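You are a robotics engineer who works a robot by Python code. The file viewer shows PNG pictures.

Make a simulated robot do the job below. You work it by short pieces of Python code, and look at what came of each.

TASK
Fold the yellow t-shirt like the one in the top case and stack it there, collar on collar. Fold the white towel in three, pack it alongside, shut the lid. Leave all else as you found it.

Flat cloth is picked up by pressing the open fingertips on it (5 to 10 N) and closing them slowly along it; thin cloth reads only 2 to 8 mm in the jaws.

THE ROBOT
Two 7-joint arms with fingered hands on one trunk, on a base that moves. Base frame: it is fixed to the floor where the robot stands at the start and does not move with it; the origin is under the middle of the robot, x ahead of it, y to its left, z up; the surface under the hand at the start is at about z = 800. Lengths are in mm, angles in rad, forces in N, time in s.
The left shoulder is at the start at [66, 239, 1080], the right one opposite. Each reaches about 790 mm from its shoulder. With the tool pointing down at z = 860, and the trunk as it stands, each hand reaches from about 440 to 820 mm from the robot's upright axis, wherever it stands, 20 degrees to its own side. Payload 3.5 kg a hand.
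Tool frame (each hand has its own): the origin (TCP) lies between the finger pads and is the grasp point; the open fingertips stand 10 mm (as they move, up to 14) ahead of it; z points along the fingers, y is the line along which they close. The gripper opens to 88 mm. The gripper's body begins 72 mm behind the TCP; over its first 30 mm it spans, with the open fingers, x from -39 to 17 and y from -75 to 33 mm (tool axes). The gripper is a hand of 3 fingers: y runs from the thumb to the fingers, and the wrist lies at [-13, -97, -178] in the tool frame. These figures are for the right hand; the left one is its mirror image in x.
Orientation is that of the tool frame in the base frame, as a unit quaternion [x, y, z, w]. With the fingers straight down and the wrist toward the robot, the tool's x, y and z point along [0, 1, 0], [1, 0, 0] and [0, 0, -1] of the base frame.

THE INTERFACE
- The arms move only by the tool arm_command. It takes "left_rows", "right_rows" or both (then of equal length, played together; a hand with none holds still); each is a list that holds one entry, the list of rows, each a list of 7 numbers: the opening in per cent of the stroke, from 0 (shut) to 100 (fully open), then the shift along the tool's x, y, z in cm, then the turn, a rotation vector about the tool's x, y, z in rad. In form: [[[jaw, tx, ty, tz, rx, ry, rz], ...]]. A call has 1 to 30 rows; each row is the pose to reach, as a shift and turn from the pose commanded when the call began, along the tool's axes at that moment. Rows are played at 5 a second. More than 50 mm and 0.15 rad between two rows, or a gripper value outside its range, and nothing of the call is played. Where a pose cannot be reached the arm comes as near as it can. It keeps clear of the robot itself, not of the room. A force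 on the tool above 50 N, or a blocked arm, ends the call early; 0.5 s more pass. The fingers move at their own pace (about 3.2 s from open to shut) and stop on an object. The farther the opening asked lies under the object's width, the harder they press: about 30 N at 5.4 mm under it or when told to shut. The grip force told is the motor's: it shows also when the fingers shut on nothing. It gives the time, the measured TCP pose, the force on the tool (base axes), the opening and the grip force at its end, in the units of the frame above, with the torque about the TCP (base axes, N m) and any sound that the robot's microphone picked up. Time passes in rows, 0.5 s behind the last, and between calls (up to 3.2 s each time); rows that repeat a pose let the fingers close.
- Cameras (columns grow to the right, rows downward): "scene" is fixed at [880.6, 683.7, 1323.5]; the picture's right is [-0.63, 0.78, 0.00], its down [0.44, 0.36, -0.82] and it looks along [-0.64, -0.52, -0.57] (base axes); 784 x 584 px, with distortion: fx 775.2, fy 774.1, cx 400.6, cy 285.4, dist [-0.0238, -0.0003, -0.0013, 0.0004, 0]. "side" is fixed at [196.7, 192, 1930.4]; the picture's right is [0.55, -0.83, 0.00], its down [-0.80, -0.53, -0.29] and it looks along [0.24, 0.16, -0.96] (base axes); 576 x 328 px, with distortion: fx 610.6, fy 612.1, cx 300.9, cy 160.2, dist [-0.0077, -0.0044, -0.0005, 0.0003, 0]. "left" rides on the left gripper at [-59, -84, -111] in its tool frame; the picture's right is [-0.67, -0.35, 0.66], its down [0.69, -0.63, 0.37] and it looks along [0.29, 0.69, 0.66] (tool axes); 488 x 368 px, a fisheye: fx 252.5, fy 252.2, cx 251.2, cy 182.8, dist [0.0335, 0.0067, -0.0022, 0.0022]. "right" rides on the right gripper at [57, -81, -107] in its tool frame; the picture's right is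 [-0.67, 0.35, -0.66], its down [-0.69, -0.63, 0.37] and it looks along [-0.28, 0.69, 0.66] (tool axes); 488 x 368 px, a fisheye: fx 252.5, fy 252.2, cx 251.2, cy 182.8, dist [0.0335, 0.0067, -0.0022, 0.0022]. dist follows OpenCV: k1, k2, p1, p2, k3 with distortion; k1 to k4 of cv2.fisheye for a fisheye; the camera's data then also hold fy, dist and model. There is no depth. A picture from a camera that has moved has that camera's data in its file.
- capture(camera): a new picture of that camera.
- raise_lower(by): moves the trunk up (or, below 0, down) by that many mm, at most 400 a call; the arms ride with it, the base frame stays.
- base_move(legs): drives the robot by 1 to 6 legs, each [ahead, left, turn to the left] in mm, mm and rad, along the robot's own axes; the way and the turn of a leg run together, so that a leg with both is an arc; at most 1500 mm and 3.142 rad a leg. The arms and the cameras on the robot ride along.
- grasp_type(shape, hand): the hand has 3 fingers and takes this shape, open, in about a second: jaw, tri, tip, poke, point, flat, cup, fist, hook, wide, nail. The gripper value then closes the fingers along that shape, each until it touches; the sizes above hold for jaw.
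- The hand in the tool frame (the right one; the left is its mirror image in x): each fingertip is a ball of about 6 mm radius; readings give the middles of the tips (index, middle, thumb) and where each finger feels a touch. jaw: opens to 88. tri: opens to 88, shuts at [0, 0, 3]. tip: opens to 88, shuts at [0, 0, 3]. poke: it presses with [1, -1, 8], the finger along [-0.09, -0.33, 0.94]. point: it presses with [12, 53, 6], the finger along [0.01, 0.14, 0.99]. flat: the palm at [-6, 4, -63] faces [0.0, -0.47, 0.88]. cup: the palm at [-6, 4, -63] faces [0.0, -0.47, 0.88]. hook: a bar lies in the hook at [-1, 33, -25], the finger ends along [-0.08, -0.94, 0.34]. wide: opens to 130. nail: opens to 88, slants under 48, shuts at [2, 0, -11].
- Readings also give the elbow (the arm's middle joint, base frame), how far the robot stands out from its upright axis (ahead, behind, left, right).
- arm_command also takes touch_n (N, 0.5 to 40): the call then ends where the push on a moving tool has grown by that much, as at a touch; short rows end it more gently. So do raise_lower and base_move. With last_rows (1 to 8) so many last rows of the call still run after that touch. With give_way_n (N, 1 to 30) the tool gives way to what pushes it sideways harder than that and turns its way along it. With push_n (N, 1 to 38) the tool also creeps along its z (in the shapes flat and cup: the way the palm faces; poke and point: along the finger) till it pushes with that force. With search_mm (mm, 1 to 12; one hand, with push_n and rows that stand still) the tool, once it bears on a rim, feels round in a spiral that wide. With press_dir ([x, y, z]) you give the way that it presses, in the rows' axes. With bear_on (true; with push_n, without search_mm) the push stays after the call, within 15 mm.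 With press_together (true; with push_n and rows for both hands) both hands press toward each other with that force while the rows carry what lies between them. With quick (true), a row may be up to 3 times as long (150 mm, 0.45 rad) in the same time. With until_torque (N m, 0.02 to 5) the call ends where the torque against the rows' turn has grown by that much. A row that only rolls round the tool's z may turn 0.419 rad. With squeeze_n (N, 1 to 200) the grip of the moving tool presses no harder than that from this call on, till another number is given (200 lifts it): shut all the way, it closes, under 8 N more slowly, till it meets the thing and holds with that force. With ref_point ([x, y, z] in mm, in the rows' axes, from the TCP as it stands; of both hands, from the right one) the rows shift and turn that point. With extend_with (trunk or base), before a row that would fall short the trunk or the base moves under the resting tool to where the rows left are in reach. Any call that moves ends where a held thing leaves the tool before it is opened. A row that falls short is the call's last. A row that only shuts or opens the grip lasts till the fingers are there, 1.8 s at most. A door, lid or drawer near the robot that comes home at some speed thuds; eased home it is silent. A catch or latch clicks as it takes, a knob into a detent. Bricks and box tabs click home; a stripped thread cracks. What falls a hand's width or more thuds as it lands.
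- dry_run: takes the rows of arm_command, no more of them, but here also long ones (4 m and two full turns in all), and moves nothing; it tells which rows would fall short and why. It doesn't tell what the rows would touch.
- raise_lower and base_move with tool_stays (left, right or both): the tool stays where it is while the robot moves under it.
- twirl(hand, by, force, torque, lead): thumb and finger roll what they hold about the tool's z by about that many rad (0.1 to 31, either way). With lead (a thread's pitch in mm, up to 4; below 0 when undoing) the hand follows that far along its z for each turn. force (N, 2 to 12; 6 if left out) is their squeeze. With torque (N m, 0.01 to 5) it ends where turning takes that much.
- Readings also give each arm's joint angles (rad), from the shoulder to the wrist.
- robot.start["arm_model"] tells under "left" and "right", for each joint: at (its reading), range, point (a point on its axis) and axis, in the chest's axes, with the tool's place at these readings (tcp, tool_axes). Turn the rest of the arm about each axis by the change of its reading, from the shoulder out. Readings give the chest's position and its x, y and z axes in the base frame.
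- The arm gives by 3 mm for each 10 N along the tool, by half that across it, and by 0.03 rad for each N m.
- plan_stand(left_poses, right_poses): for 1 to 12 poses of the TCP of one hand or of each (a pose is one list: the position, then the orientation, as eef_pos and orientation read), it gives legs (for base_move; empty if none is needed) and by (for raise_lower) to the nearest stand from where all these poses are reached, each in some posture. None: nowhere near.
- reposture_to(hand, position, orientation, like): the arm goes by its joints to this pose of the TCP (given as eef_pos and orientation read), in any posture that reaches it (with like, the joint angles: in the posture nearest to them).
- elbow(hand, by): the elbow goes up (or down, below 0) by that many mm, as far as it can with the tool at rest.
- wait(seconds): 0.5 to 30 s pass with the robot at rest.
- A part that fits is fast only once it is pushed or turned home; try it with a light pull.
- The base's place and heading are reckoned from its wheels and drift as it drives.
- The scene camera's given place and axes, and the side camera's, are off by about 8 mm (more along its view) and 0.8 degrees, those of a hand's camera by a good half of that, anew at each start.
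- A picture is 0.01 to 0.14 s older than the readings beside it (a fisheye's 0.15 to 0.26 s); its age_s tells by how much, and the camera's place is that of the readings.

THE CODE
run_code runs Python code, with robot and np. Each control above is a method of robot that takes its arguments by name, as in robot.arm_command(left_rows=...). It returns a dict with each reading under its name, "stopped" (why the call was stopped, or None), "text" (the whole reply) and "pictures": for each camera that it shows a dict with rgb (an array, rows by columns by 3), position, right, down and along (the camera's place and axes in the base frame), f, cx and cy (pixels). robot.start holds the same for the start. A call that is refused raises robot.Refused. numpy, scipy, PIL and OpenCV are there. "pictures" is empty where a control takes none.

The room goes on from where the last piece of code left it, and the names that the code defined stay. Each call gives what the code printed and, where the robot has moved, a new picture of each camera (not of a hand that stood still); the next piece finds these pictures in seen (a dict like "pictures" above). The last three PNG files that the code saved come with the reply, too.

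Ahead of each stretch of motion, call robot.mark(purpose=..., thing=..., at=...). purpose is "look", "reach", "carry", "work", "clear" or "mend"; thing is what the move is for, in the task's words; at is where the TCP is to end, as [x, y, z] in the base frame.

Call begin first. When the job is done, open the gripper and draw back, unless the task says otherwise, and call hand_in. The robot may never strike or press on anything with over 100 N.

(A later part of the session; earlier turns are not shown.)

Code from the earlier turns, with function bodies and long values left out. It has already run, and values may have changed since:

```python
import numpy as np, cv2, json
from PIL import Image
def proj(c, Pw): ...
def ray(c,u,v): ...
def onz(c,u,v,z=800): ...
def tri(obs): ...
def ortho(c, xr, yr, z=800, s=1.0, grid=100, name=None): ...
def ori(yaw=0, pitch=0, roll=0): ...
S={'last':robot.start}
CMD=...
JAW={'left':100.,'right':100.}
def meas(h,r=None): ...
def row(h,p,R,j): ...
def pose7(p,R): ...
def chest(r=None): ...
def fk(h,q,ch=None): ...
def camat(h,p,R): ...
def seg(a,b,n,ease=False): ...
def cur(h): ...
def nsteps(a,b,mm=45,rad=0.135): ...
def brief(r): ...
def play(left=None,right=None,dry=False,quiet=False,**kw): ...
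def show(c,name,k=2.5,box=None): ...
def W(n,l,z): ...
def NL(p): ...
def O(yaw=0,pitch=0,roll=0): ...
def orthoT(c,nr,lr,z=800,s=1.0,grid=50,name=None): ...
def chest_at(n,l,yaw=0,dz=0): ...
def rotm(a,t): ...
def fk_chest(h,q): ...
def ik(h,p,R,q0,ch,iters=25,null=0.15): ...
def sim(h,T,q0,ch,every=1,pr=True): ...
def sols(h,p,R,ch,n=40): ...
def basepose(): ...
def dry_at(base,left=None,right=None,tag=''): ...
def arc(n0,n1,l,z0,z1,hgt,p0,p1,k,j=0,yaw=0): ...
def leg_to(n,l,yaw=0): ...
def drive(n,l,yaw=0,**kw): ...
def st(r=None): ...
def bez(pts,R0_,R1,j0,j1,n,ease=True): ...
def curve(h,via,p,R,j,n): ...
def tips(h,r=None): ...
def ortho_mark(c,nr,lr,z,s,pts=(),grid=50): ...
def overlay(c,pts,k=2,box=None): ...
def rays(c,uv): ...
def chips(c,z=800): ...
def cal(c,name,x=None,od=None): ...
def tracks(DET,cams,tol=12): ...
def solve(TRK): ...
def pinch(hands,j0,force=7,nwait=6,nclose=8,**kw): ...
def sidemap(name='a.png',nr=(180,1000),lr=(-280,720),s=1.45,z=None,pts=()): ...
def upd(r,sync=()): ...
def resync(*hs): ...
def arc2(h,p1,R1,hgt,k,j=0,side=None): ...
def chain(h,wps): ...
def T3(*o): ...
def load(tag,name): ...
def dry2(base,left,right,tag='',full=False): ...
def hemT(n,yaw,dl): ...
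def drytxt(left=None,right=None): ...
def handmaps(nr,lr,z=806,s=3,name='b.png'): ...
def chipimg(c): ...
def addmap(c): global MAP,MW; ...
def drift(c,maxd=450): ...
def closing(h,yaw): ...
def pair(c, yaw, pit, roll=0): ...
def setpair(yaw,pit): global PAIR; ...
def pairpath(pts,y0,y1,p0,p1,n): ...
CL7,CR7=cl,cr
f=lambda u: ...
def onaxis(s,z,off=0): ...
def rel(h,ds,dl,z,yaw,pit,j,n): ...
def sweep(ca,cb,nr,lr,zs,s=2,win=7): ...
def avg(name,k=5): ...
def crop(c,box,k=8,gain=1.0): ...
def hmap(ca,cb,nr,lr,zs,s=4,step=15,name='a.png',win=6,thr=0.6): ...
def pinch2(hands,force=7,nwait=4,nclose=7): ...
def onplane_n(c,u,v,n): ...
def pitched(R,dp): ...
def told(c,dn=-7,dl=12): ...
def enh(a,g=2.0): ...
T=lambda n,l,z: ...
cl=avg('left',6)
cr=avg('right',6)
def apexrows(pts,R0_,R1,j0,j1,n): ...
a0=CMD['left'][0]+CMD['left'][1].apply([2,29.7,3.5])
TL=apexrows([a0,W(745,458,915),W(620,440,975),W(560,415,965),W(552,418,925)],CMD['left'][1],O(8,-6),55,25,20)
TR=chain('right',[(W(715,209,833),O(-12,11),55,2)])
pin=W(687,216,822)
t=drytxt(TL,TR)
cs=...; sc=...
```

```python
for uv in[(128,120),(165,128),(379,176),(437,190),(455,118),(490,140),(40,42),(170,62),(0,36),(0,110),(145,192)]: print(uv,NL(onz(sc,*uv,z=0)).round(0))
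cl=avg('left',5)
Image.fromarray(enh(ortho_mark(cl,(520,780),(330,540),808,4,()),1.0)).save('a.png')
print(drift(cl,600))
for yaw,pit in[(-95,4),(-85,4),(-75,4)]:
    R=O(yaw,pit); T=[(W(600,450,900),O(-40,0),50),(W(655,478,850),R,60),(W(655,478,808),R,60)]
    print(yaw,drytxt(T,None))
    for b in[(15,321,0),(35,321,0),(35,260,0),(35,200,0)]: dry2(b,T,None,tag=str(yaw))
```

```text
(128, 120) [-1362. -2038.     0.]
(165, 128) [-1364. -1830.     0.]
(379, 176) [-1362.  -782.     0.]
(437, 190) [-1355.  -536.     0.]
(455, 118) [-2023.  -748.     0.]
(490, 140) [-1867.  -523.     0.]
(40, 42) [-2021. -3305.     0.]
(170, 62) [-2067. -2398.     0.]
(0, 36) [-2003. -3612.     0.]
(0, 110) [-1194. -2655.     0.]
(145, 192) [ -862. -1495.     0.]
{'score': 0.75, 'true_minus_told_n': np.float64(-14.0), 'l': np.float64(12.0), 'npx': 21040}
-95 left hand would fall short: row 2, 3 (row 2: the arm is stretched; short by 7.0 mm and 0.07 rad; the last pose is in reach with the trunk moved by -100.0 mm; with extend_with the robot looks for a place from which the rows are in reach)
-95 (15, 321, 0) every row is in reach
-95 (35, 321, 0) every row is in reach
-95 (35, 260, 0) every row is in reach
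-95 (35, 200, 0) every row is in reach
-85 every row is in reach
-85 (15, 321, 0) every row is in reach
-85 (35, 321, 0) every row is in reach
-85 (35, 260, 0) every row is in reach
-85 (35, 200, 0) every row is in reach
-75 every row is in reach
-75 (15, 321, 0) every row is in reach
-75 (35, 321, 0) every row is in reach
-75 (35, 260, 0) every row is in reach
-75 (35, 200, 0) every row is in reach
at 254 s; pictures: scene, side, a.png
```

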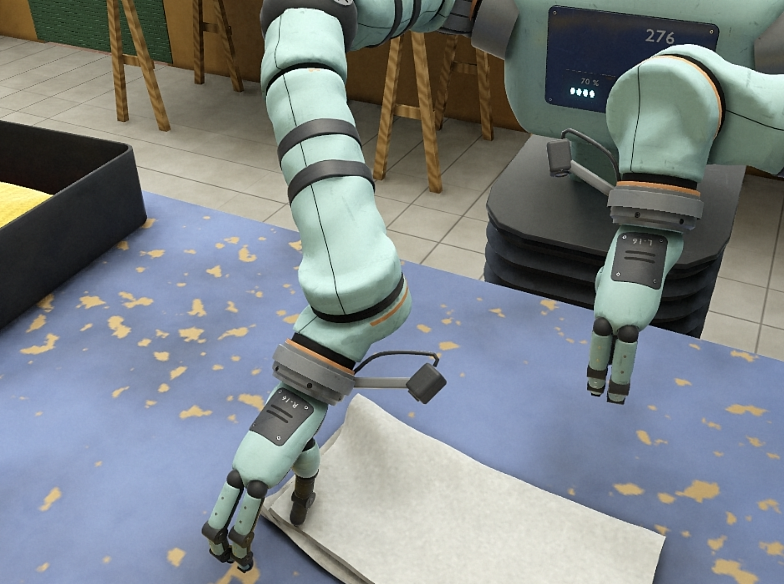

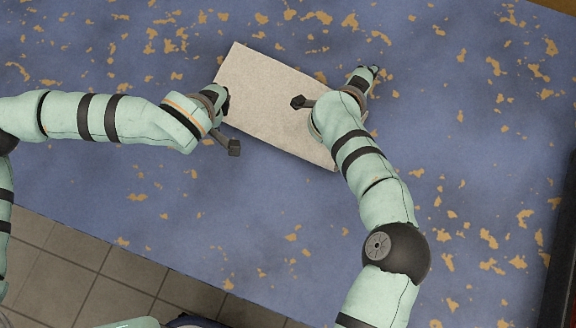

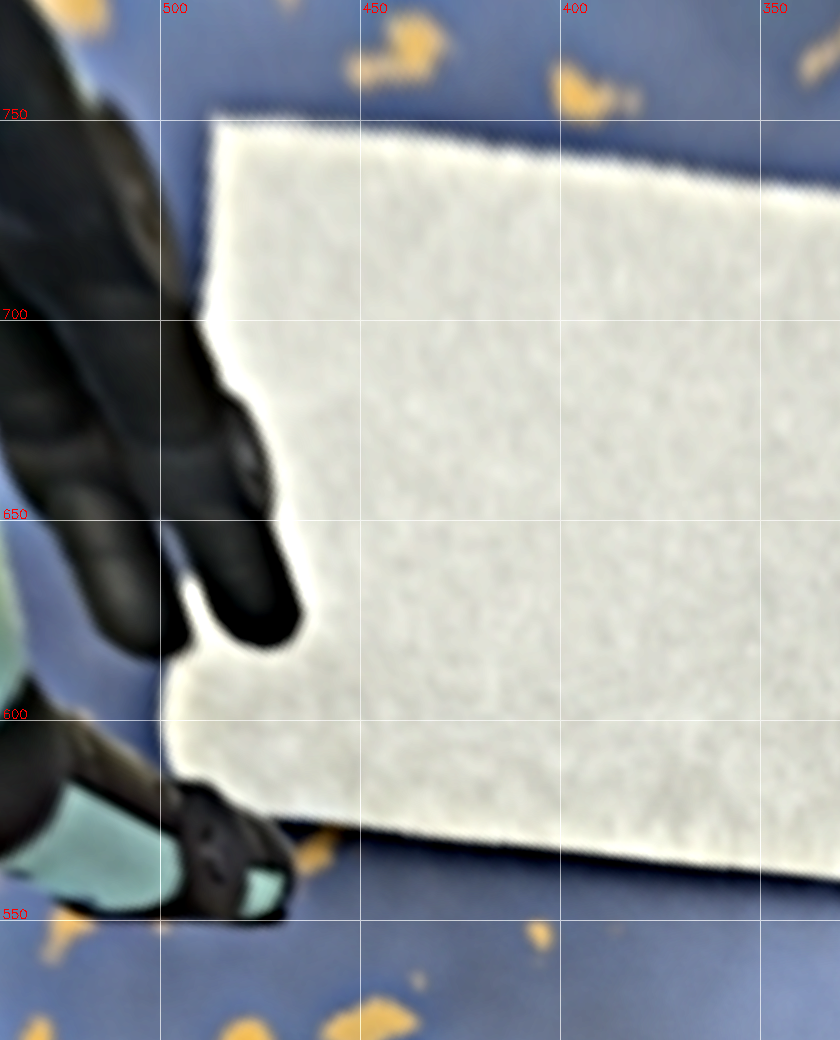

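```python
show(CL7,'a.png',2.6); show(CR7,'b.png',2.6)
print(NL(CL7['position']).round(0),NL(CR7['position']).round(0))
import os; print(sorted(os.listdir('.'))[:200])
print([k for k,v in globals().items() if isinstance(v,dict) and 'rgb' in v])
```

```text
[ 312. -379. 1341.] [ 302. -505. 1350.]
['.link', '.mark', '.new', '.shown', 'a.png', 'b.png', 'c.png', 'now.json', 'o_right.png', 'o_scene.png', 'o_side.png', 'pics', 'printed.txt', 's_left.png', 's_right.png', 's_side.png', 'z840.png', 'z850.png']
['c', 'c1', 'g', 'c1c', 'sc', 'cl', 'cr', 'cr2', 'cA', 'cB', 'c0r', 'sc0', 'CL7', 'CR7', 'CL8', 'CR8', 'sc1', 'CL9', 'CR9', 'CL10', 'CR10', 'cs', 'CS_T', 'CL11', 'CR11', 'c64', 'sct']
at 254 s; pictures: a.png, b.png
```

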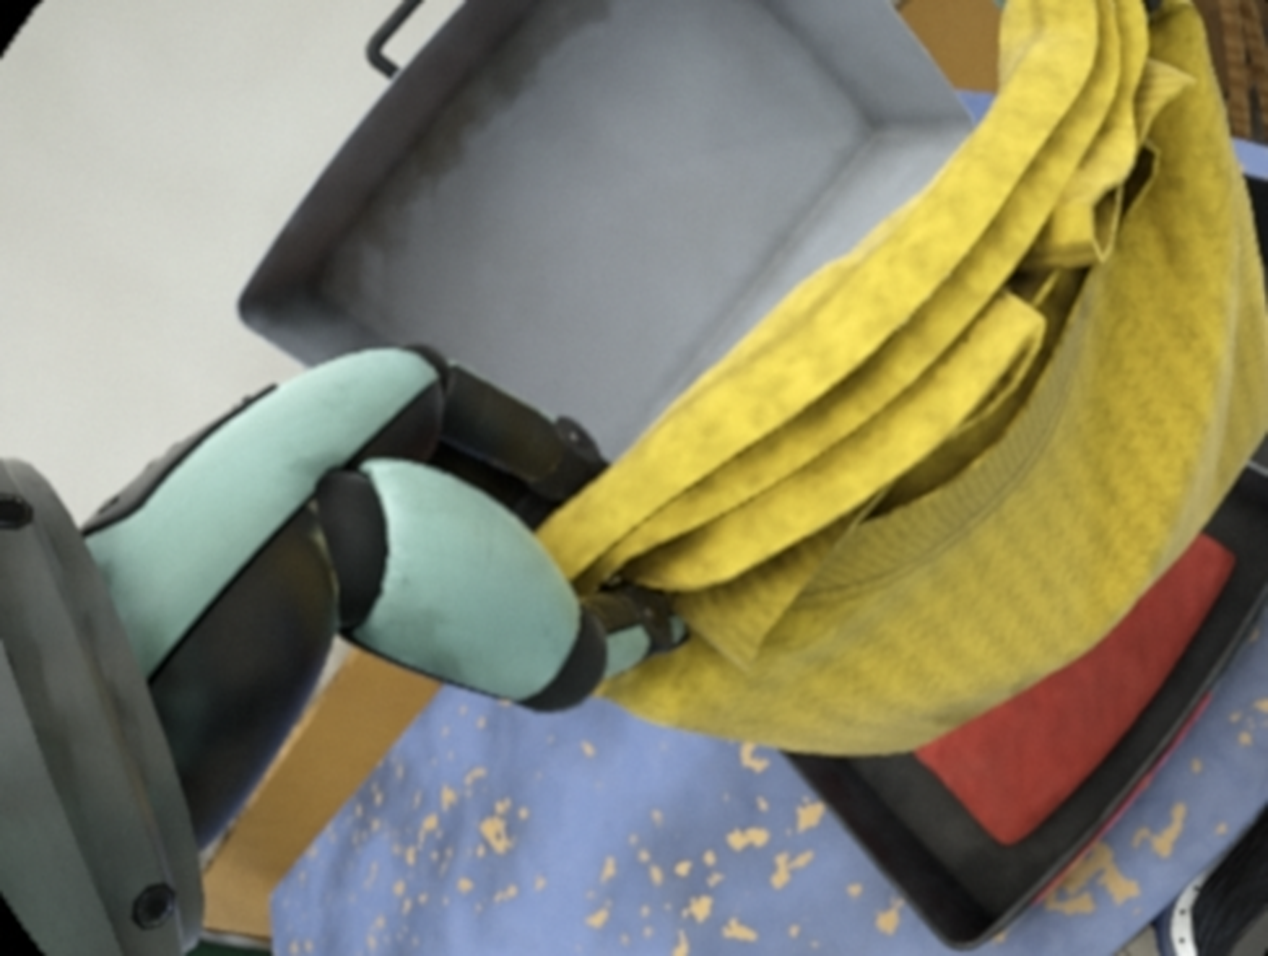

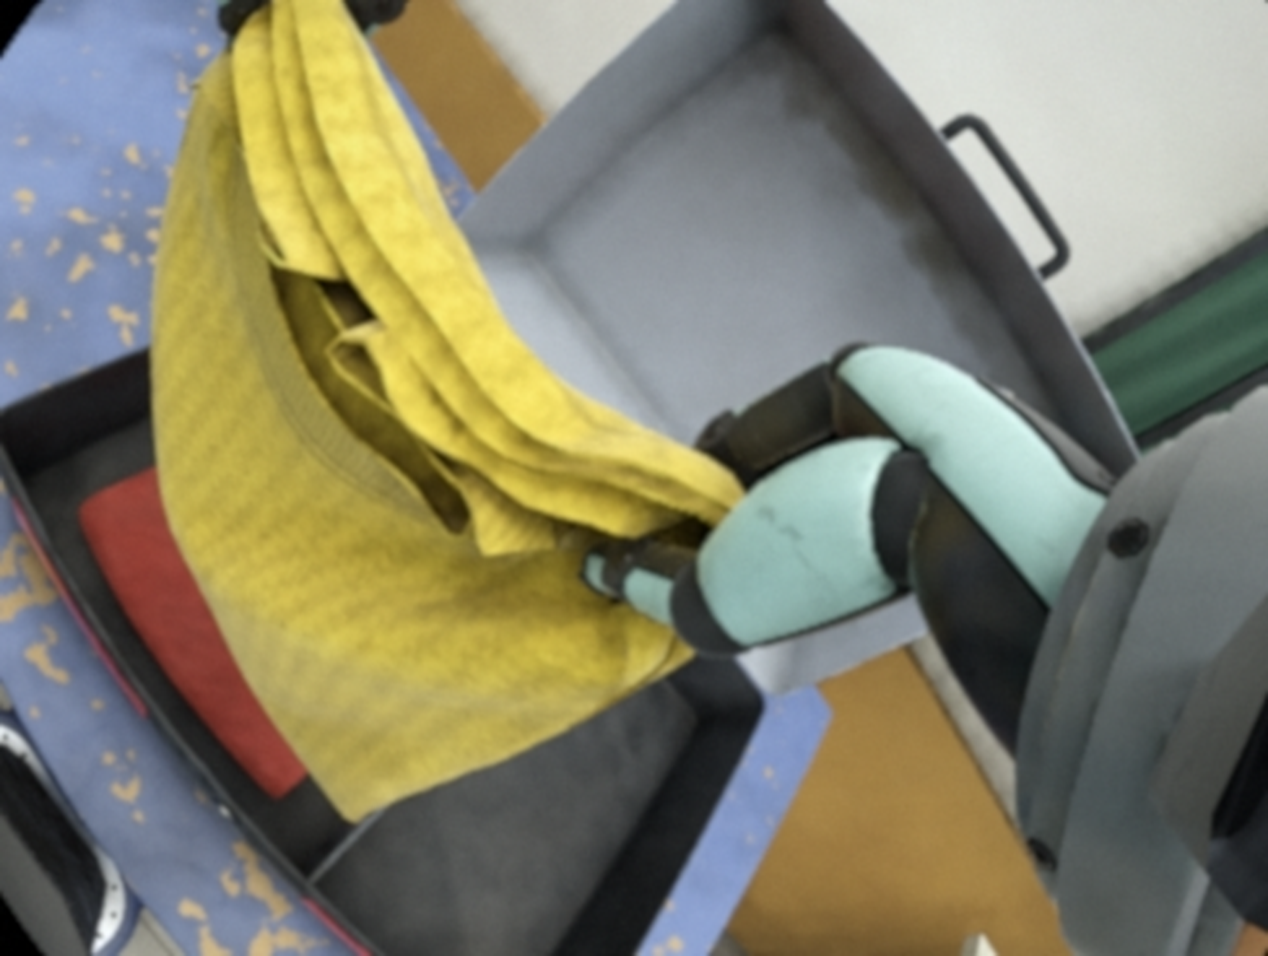

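```python
RL=O(-86,7)
TL=curve('left',[W(600,440,925),W(652,471,890)],W(652,471,848),RL,68,15)
TR=curve('right',[W(712,209,900),W(560,60,1040)],W(430,0,1070),O(-35,15),30,15)
t=drytxt(TL,TR); print(t, drytxt(TL+[(W(652,471,806),RL,60),(W(652,471,806),O(-86,13),0)],TR))
if 'short' not in t:
    robot.mark(purpose='reach',thing='white towel',at=list(map(float,W(652,471,815))))
    r=play(TL,TR,quiet=True); st()
    cl=avg('left',5); cs=avg('side',4); sc=avg('scene',3)
    Image.fromarray(enh(ortho_mark(cl,(540,770),(380,540),806,4.5,tips('left')),1.0)).save('a.png')
    Image.fromarray(enh(ortho_mark(cs,(460,800),(130,540),810,2.4,()),1.0)).save('b.png')
    show(cl,'c.png',2.5)
    print([NL(p).round(0) for p in tips('left')])
```

```text
every row is in reach left hand would fall short: row 17 (row 17: the arm is stretched; short by 1.0 mm and 0.052 rad; the last pose is in reach with the trunk moved by -100.0 mm; with extend_with the robot looks for a place from which the rows are in reach)
t 258.3 stopped None
  left NL [651.7 471.9 848.4] cmd [652. 471. 848.] F [2.0, 0.6, -2.0] open 61.2 grip 0.1 q [1.44, 0.54, -0.59, 0.55, 2.21, -1.73, -0.83] elb [ 366.  617. 1019.]
  right NL [ 4.3130e+02 -1.0000e-01  1.0659e+03] cmd [ 430.    0. 1070.] F [-1.1, -2.1, 0.5] open 28.0 grip 0.0 q [2.62, 1.73, -2.02, 2.43, -2.61, 1.95, -2.06] elb [ 147. -171. 1230.]
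[array([649., 435., 850.]), array([663., 437., 849.]), array([649., 508., 841.])]
at 258 s; pictures: scene, right, left, side, a.png, b.png, c.png
```

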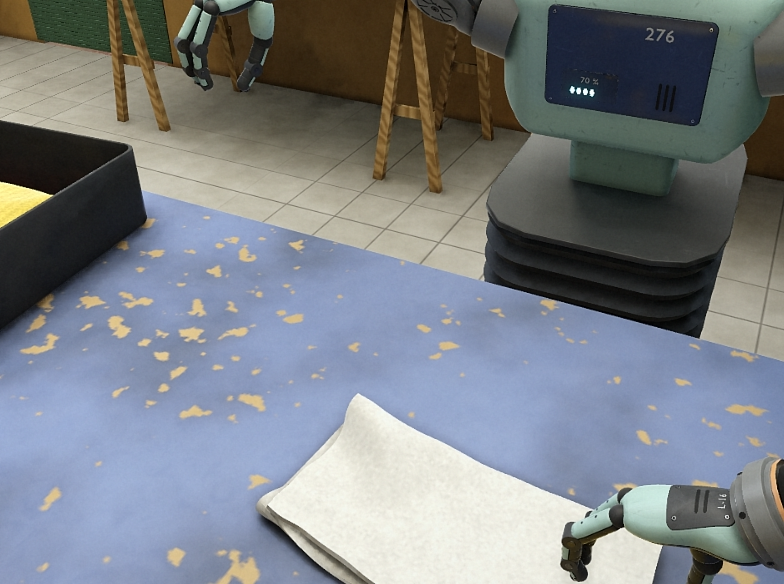

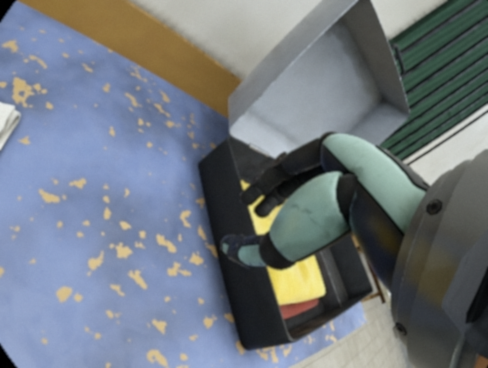

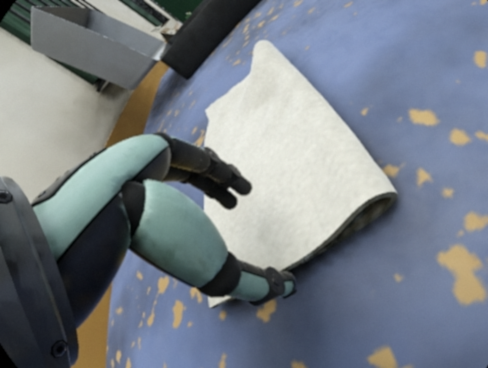

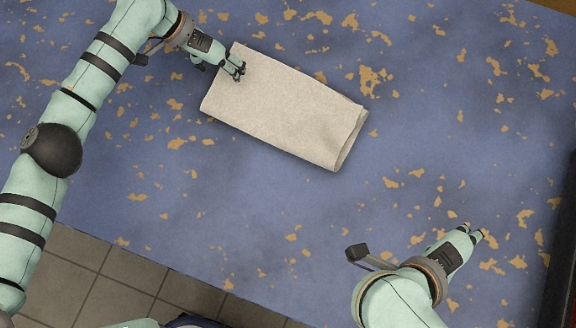

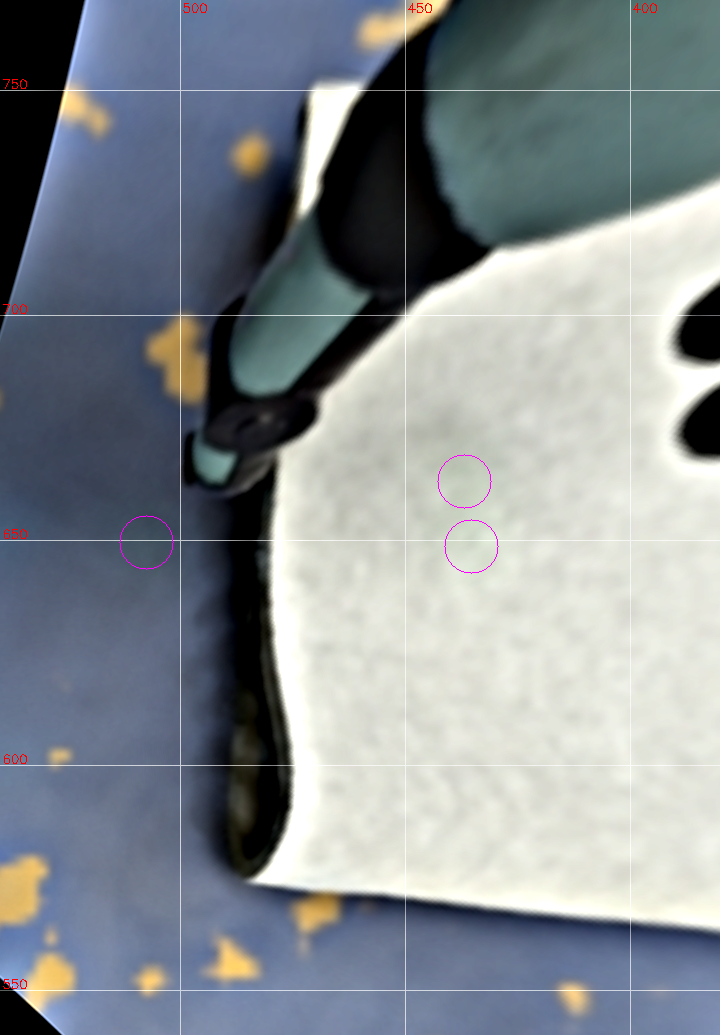

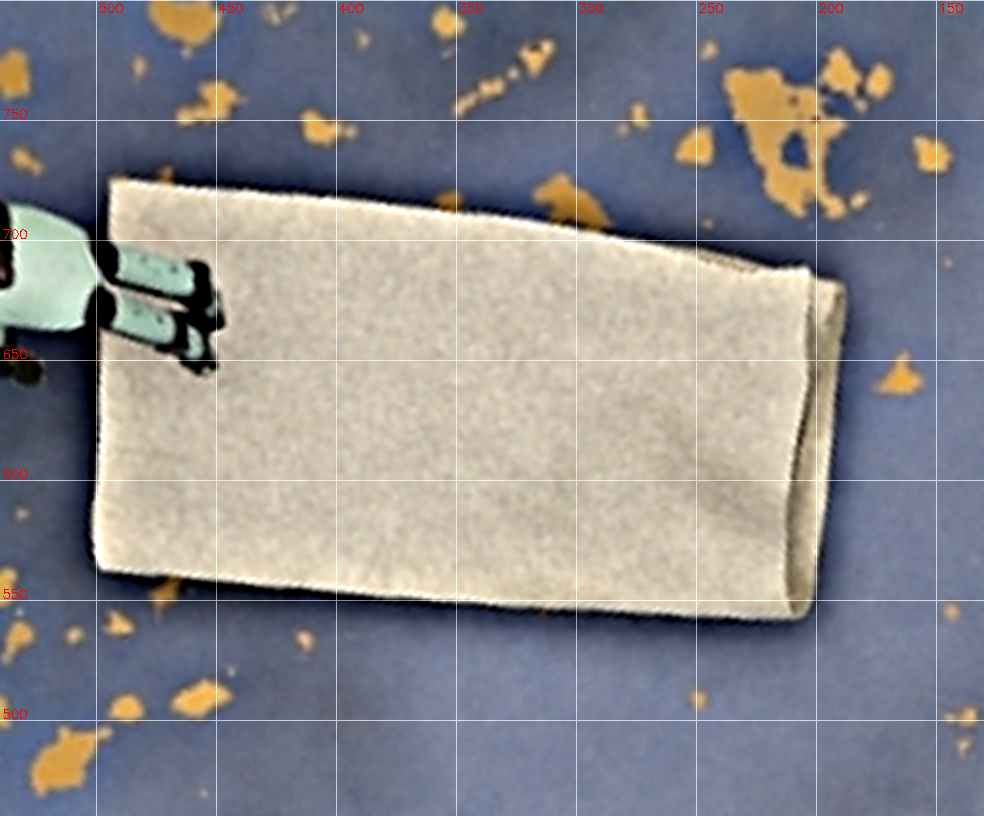

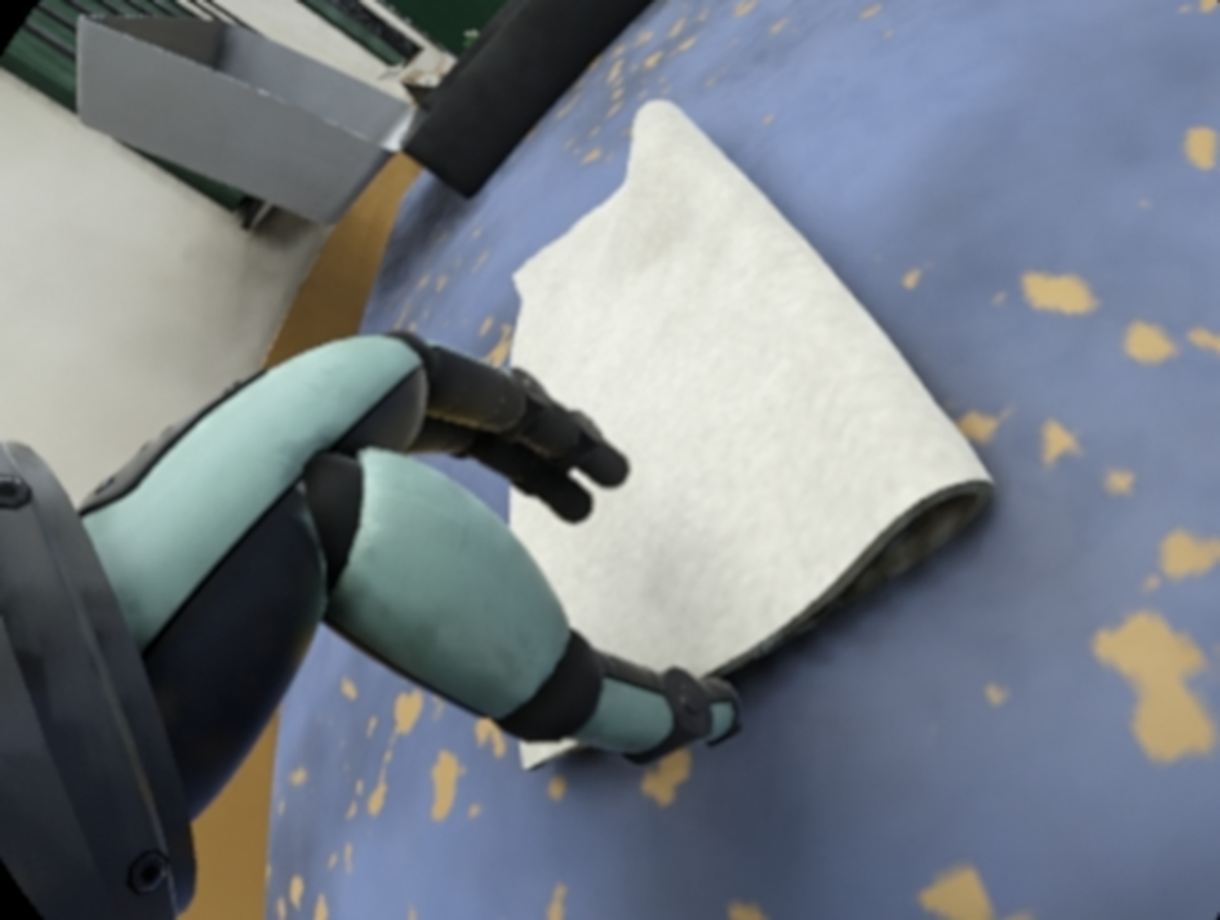

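```python
Ra,Rb=O(-81,7.5),O(-81,11)
P=W(650,474,816)
T0=curve('left',[],P,Ra,66,5)
print(drytxt(T0+[(W(650,474,805),Ra,60),(W(650,474,805),Rb,30),(W(650,474,803),Rb,0)],None))
```

```text
every row is in reach
at 258 s; pictures: scene, side
```

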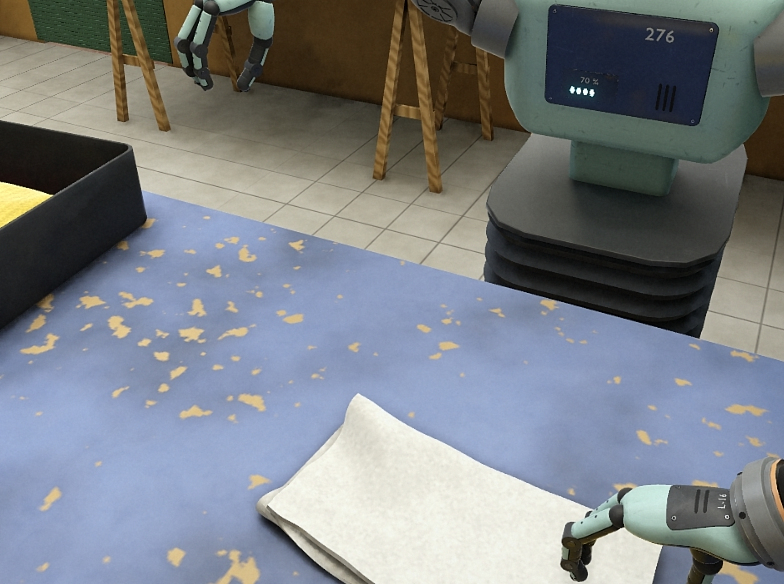

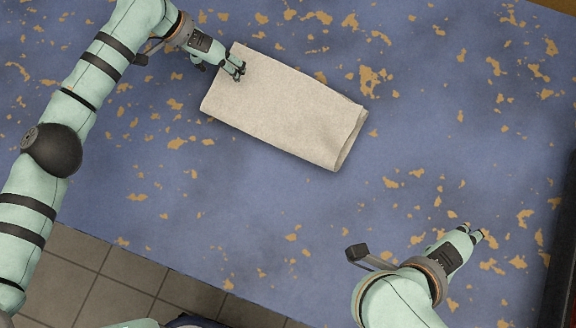

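```python
r=play(T0,None,quiet=True); st(); print([NL(p).round(1) for p in tips('left')])
robot.mark(purpose='reach',thing='white towel',at=list(map(float,W(650,474,812))))
T1=[(P,Ra,66)]*2+seg((P,Ra,66),(P,Rb,30),7)+seg((P,Rb,30),(P,Rb,0),6)+[(P,Rb,0)]*2
r=play(T1,None,quiet=True,push_n=8); st(); print([NL(p).round(1) for p in tips('left')])
cl=avg('left',5); Image.fromarray(crop(cl,(170,110,420,320),4.5,0.8)).save('a.png')
```

```text
t 260.4 stopped None
  left NL [650.2 473.6 816. ] cmd [650. 474. 816.] F [-0.3, 1.0, -0.3] open 58.4 grip 0.1 q [1.34, 0.55, -0.59, 0.64, 2.14, -1.6, -0.82] elb [356. 629. 994.]
  right NL [ 4.3130e+02 -3.0000e-01  1.0659e+03] cmd [ 430.    0. 1070.] F [-1.2, -2.0, 0.4] open 28.0 grip 0.1 q [2.62, 1.73, -2.02, 2.43, -2.61, 1.95, -2.06] elb [ 148. -171. 1230.]
[array([650.9, 437.1, 816.8]), array([664.4, 439.9, 816.1]), array([644.8, 507.4, 808.8])]
t 264.5 stopped None
  left NL [649.9 471.8 814.4] cmd [649.9 471.8 814.4] F [-0.2, -1.4, 9.1] open 10.8 grip 29.8 q [1.32, 0.54, -0.55, 0.61, 2.17, -1.59, -0.88] elb [354. 629. 989.]
  right NL [ 4.3040e+02 -8.0000e-01  1.0662e+03] cmd [ 430.    0. 1070.] F [-2.4, -1.1, -0.3] open 28.0 grip 0.1 q [2.61, 1.72, -2.02, 2.43, -2.61, 1.95, -2.05] elb [ 148. -171. 1230.]
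   left_mean force [-0.58, -2.19, 8.34]
   right_mean force [-2.35, -1.06, -0.23]
[array([646.5, 459. , 814. ]), array([662.2, 461.7, 813.8]), array([649.5, 475.2, 814.4])]
at 265 s; pictures: scene, left, side, a.png
```

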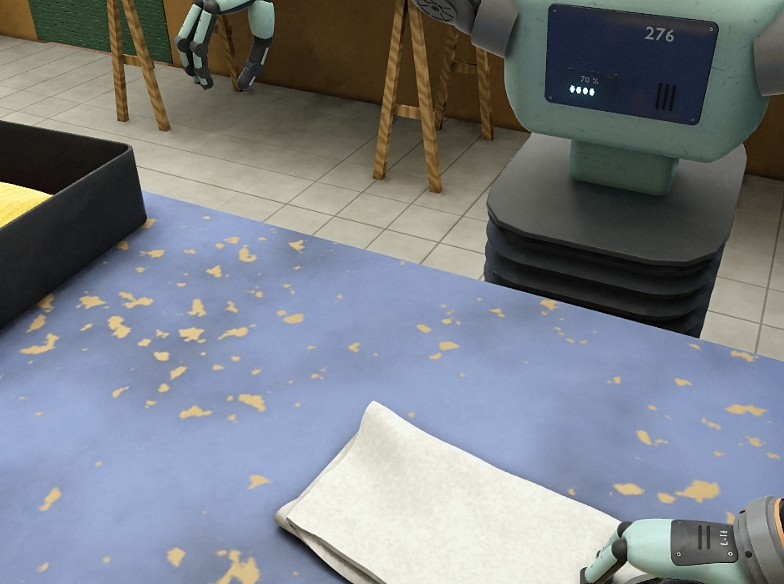

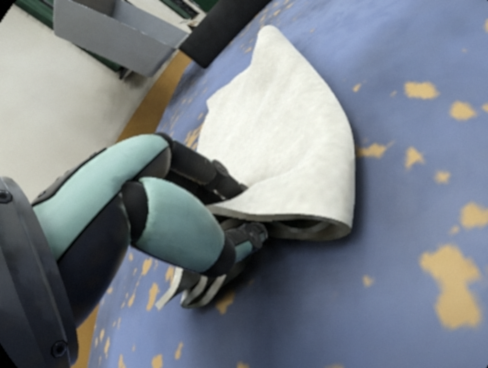

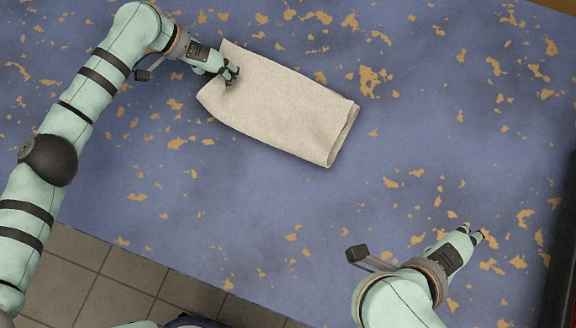

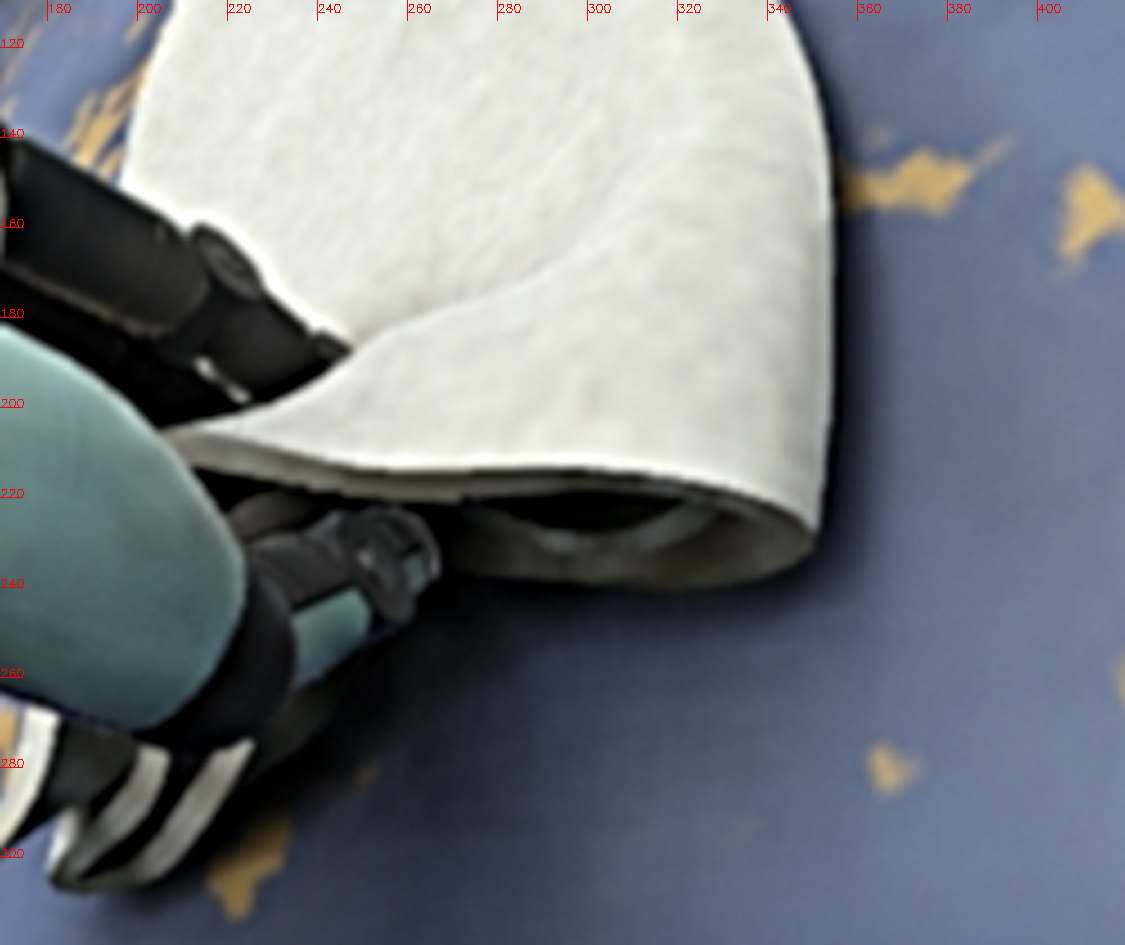

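```python
JAW['left']=0
TL=curve('left',[W(650,470,840)],W(648,455,875),O(-82,8),0,6)
robot.mark(purpose='carry',thing='white towel',at=list(map(float,TL[-1][0])))
r=play(TL,None,quiet=True); st()
cl=avg('left',5); Image.fromarray(crop(cl,(150,90,420,350),4.2,0.5)).save('a.png')
im=cl['rgb'][170:350,150:400].astype(np.float32); im=255*(im/255)**0.45; Image.fromarray(cv2.resize(im,None,fx=4.5,fy=4.5,interpolation=cv2.INTER_CUBIC).clip(0,255).astype(np.uint8)).save('b.png')
sc=avg('scene',3); show(sc,'c.png',2.5,(250,350,784,584))
```

```text
t 266.2 stopped None
  left NL [648.5 455.4 869.4] cmd [648. 455. 875.] F [1.2, 0.7, -1.6] open 10.4 grip 30.1 q [1.39, 0.58, -0.59, 0.77, 2.15, -1.65, -0.66] elb [ 359.  634. 1011.]
  right NL [ 4.3110e+02 -4.0000e-01  1.0661e+03] cmd [ 430.    0. 1070.] F [-2.0, -2.1, -0.6] open 28.0 grip 0.0 q [2.62, 1.73, -2.02, 2.43, -2.61, 1.95, -2.06] elb [ 147. -171. 1230.]
at 266 s; pictures: scene, left, side, a.png, b.png, c.png
```

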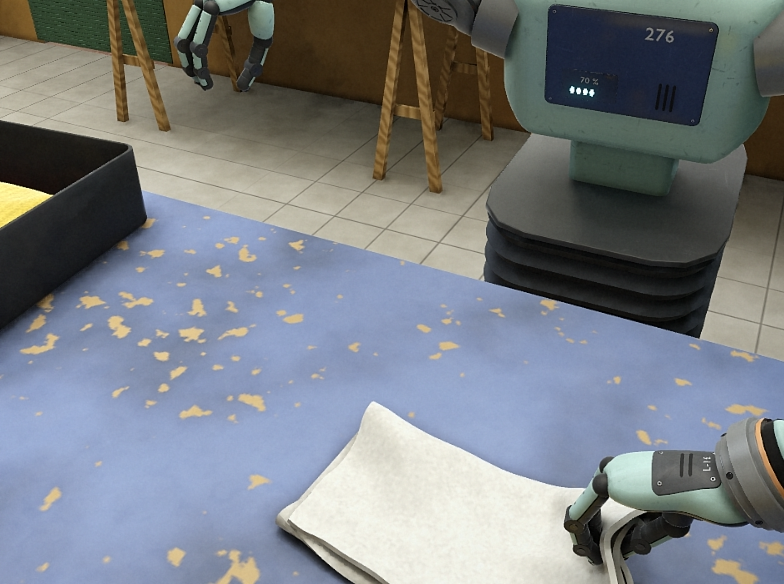

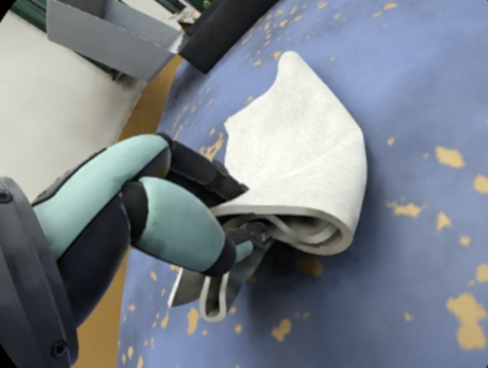

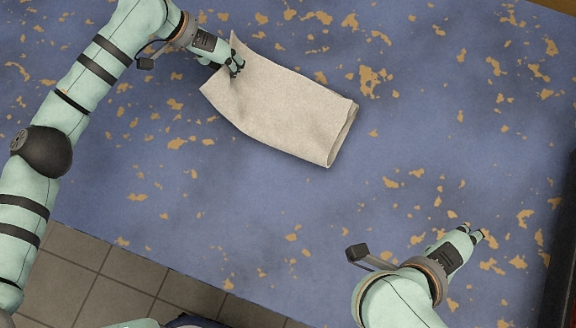

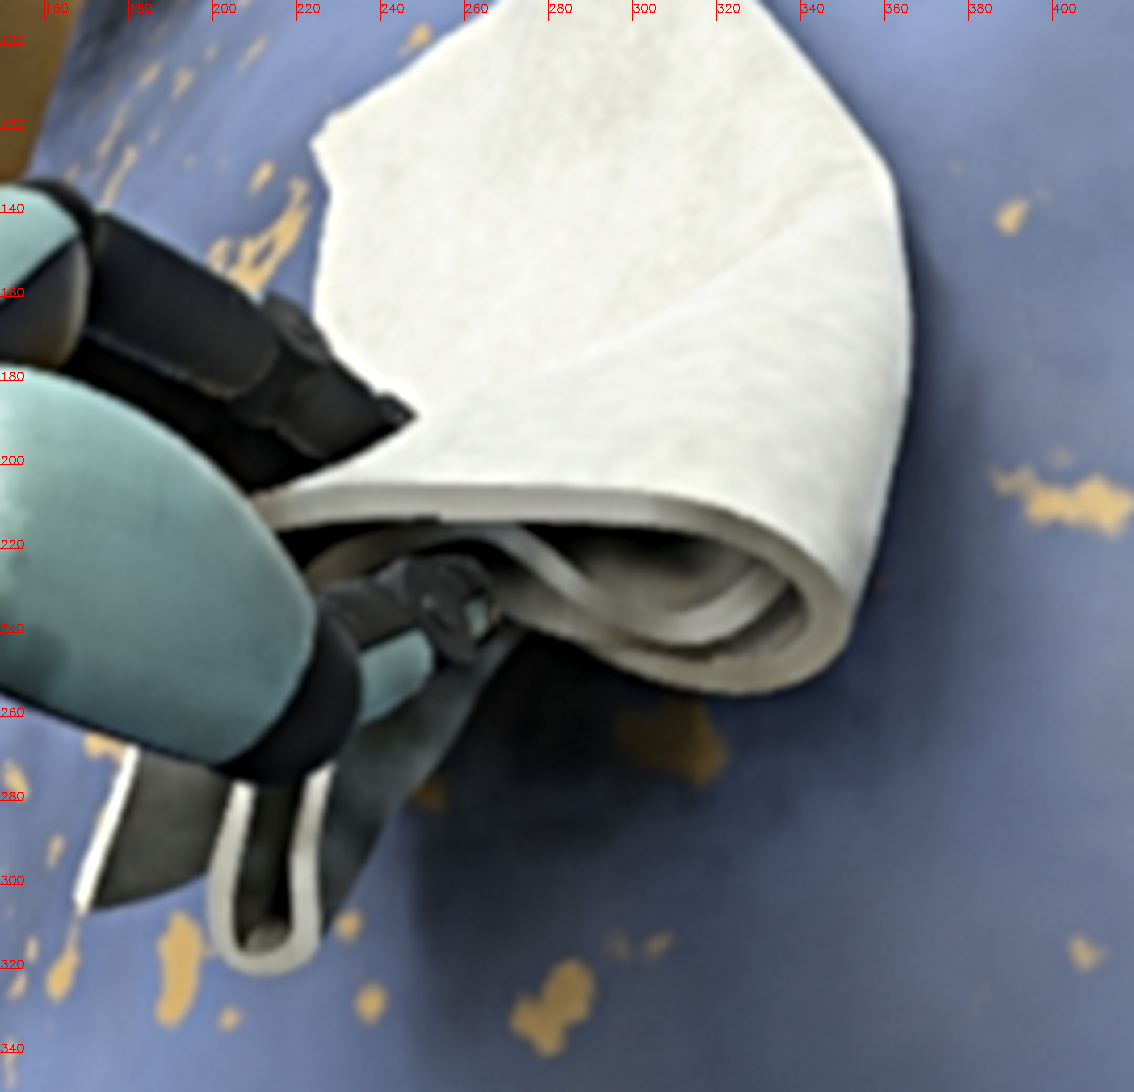

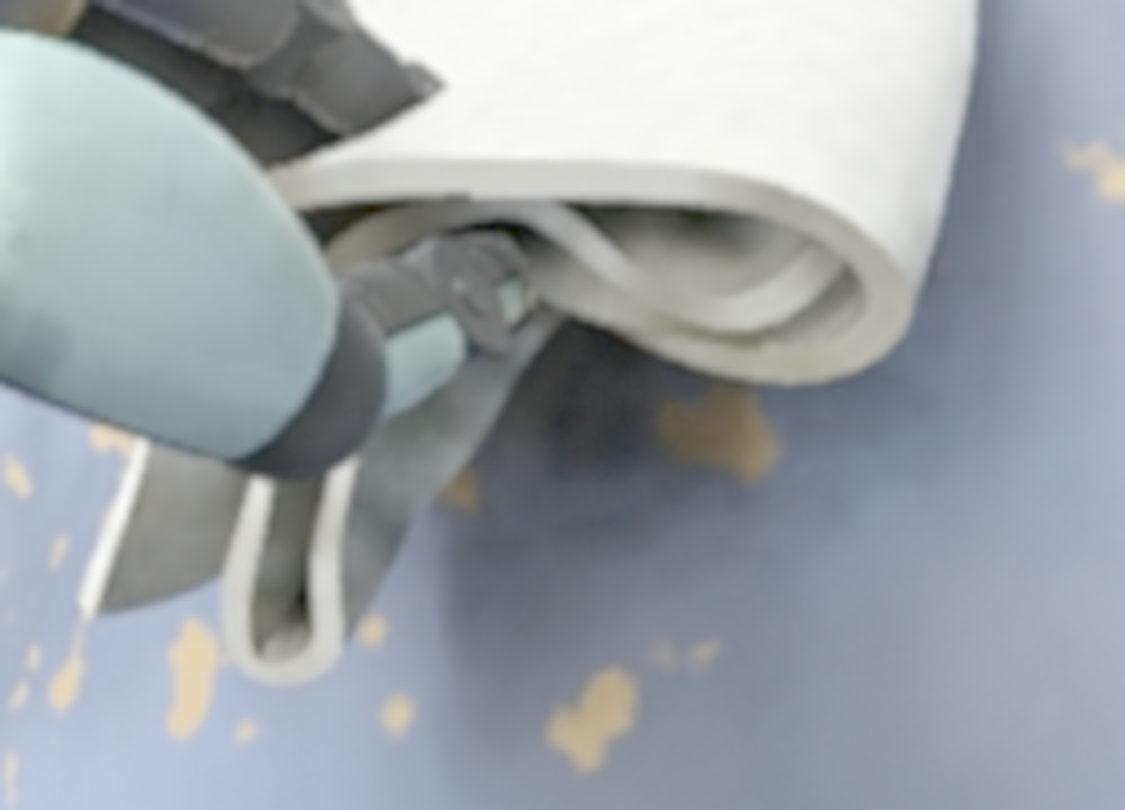

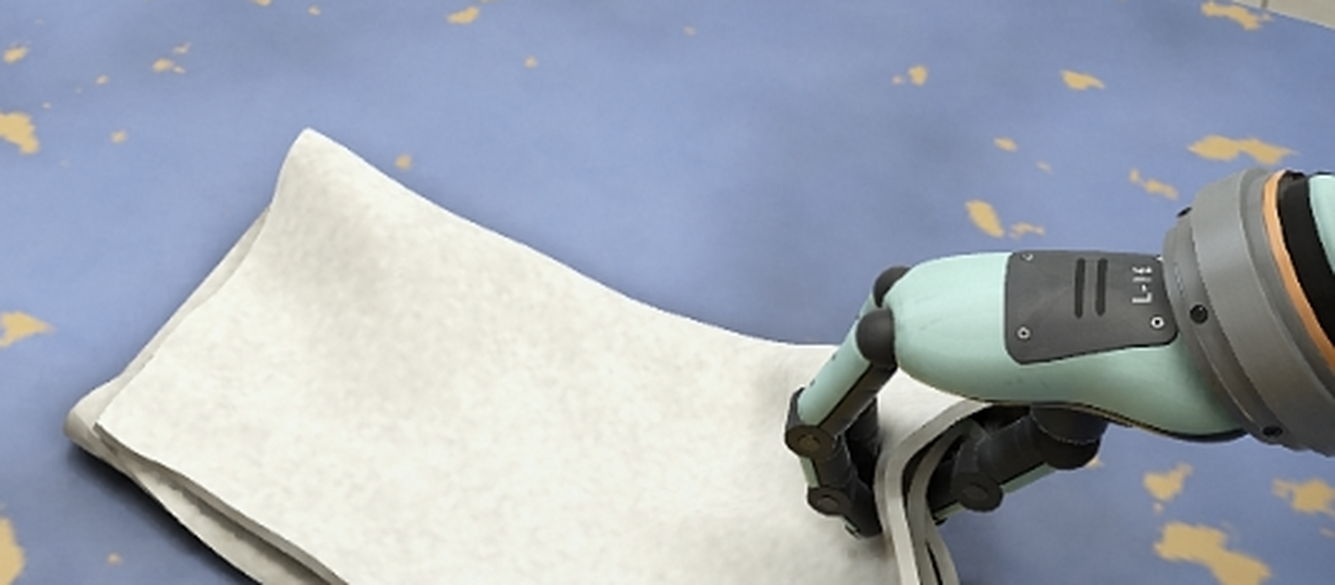

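```python
show(sc,'a.png',4,(460,100,784,360))
pts=[(528,136),(488,198),(487,215),(500,228),(665,268),(700,266),(722,250),(735,215),(745,150)]
b,t=basepose(); bt=NL(b)+np.array([-10,11,0])
for z in(760,800,840,880): print(z,[(NL(onz(sc,*uv,z=z))-bt)[:2].round(0).tolist() for uv in pts])
```

```text
760 [[-234.0, -223.0], [21.0, -201.0], [72.0, -183.0], [100.0, -152.0], [102.0, 83.0], [76.0, 124.0], [20.0, 145.0], [-93.0, 149.0], [-346.0, 137.0]]
800 [[-144.0, -196.0], [93.0, -176.0], [141.0, -160.0], [167.0, -131.0], [169.0, 88.0], [144.0, 126.0], [92.0, 146.0], [-13.0, 150.0], [-248.0, 138.0]]
840 [[-54.0, -170.0], [165.0, -151.0], [209.0, -136.0], [233.0, -109.0], [235.0, 93.0], [213.0, 128.0], [164.0, 146.0], [67.0, 150.0], [-150.0, 139.0]]
880 [[36.0, -143.0], [237.0, -126.0], [278.0, -112.0], [299.0, -88.0], [301.0, 97.0], [281.0, 130.0], [236.0, 147.0], [147.0, 150.0], [-52.0, 140.0]]
at 266 s; pictures: a.png
```

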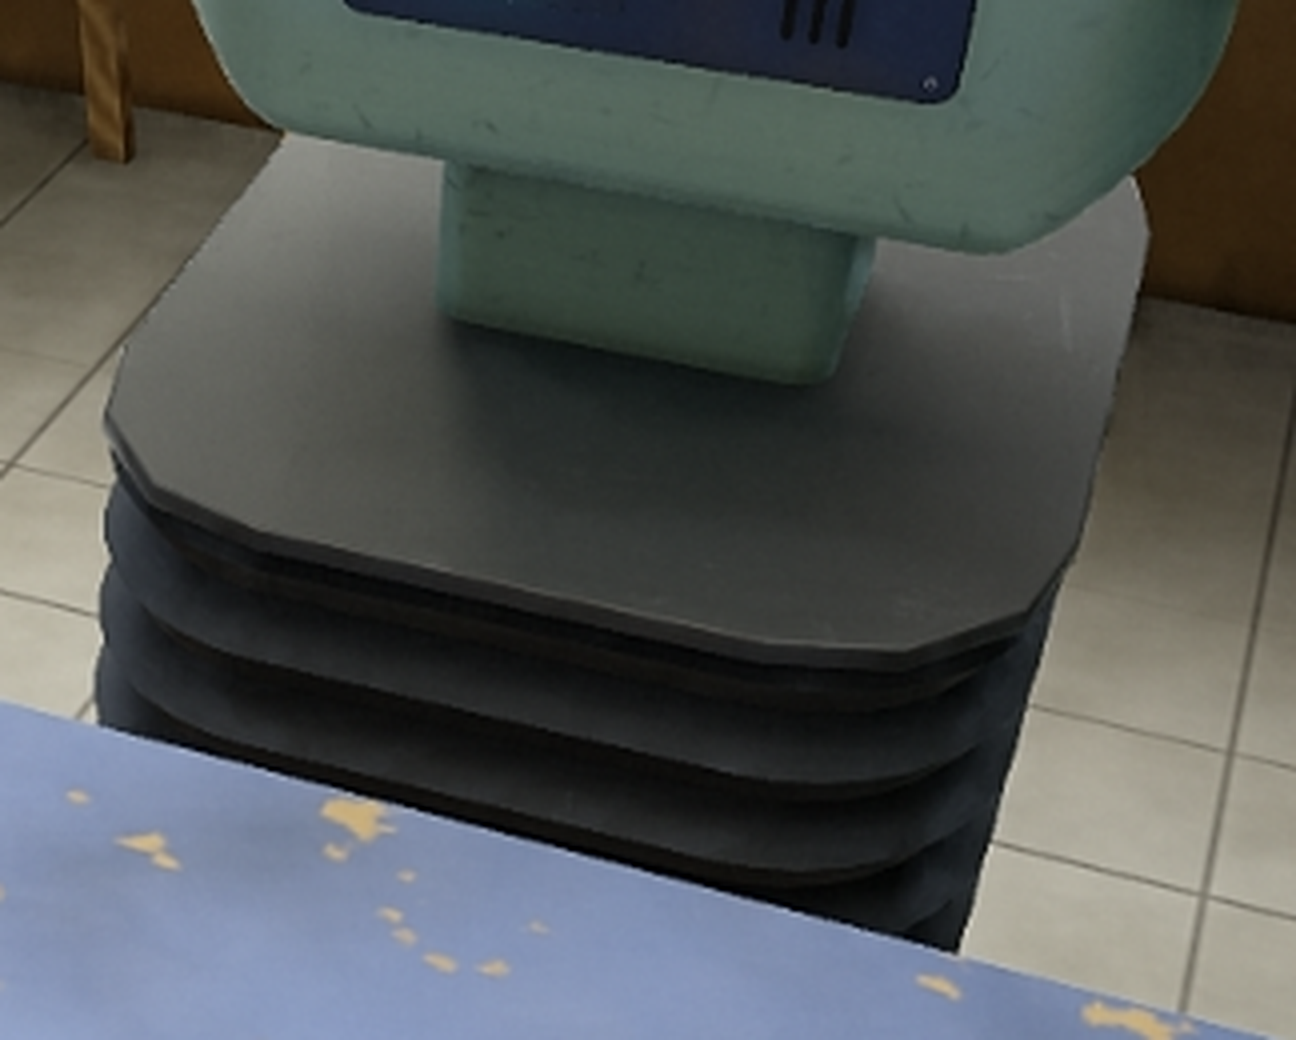

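```python
cr=avg('right',5); cl=avg('left',5)
Image.fromarray(crop(cr,(290,190,420,368),6,0.8)).save('a.png')
Image.fromarray(crop(cl,(30,0,260,110),6,0.8)).save('b.png')
for uv in[(384,302),(372,275),(360,250),(395,350),(340,360),(390,240),(385,215)]: print(uv,NL(onz(cr,*uv,z=0)).round(0))
Rl=O(4.4,-5)
for b in[(0,-640,-35),(-10,-680,-35),(-10,-700,-25),(0,-620,-40)]:
    T=[(W(640,-700,1200),O(4.4,5),0),(W(745,-698,1100),Rl,0),(W(650,-705,1000),Rl,0),(W(540,-714,900),Rl,0),(W(475,-719,835),O(4.4,-10),0),(W(475,-719,1000),O(4.4,10),0),(W(600,-560,1250),O(4.4,60),0),(W(800,-490,1380),O(4.4,90),0),(W(912,-490,1375),O(4.4,90),0),(W(610,-515,1344),O(4.4,80),0)]
    dry2(b,T,None)
```

```text
(384, 302) [   78. -4745.     0.]
(372, 275) [  626. -4621.     0.]
(360, 250) [ 1126. -4483.     0.]
(395, 350) [ -747. -4360.     0.]
(340, 360) [ -184. -2273.     0.]
(390, 240) [ 1713. -9023.     0.]
(385, 215) [  3118. -11175.      0.]
 (0, -640, -35) left hand would fall short: row 7 (row 7: joint 1, 4 at its end (1 is at the shoulder); short by 231.0 mm and 0.75 rad; another posture of the arm reaches the last pose)
 (-10, -680, -35) left hand would fall short: row 7, 8 (row 7: joint 1, 3, 4 at its end (1 is at the shoulder); short by 322.0 mm and 1.03 rad; another posture of the arm reaches the last pose)
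 (-10, -700, -25) every row is in reach
 (0, -620, -40) left hand would fall short: row 7, 8 (row 7: joint 1, 4 at its end (1 is at the shoulder); short by 259.0 mm and 0.855 rad; another posture of the arm reaches the last pose)
at 266 s; pictures: scene, side, a.png, b.png
```

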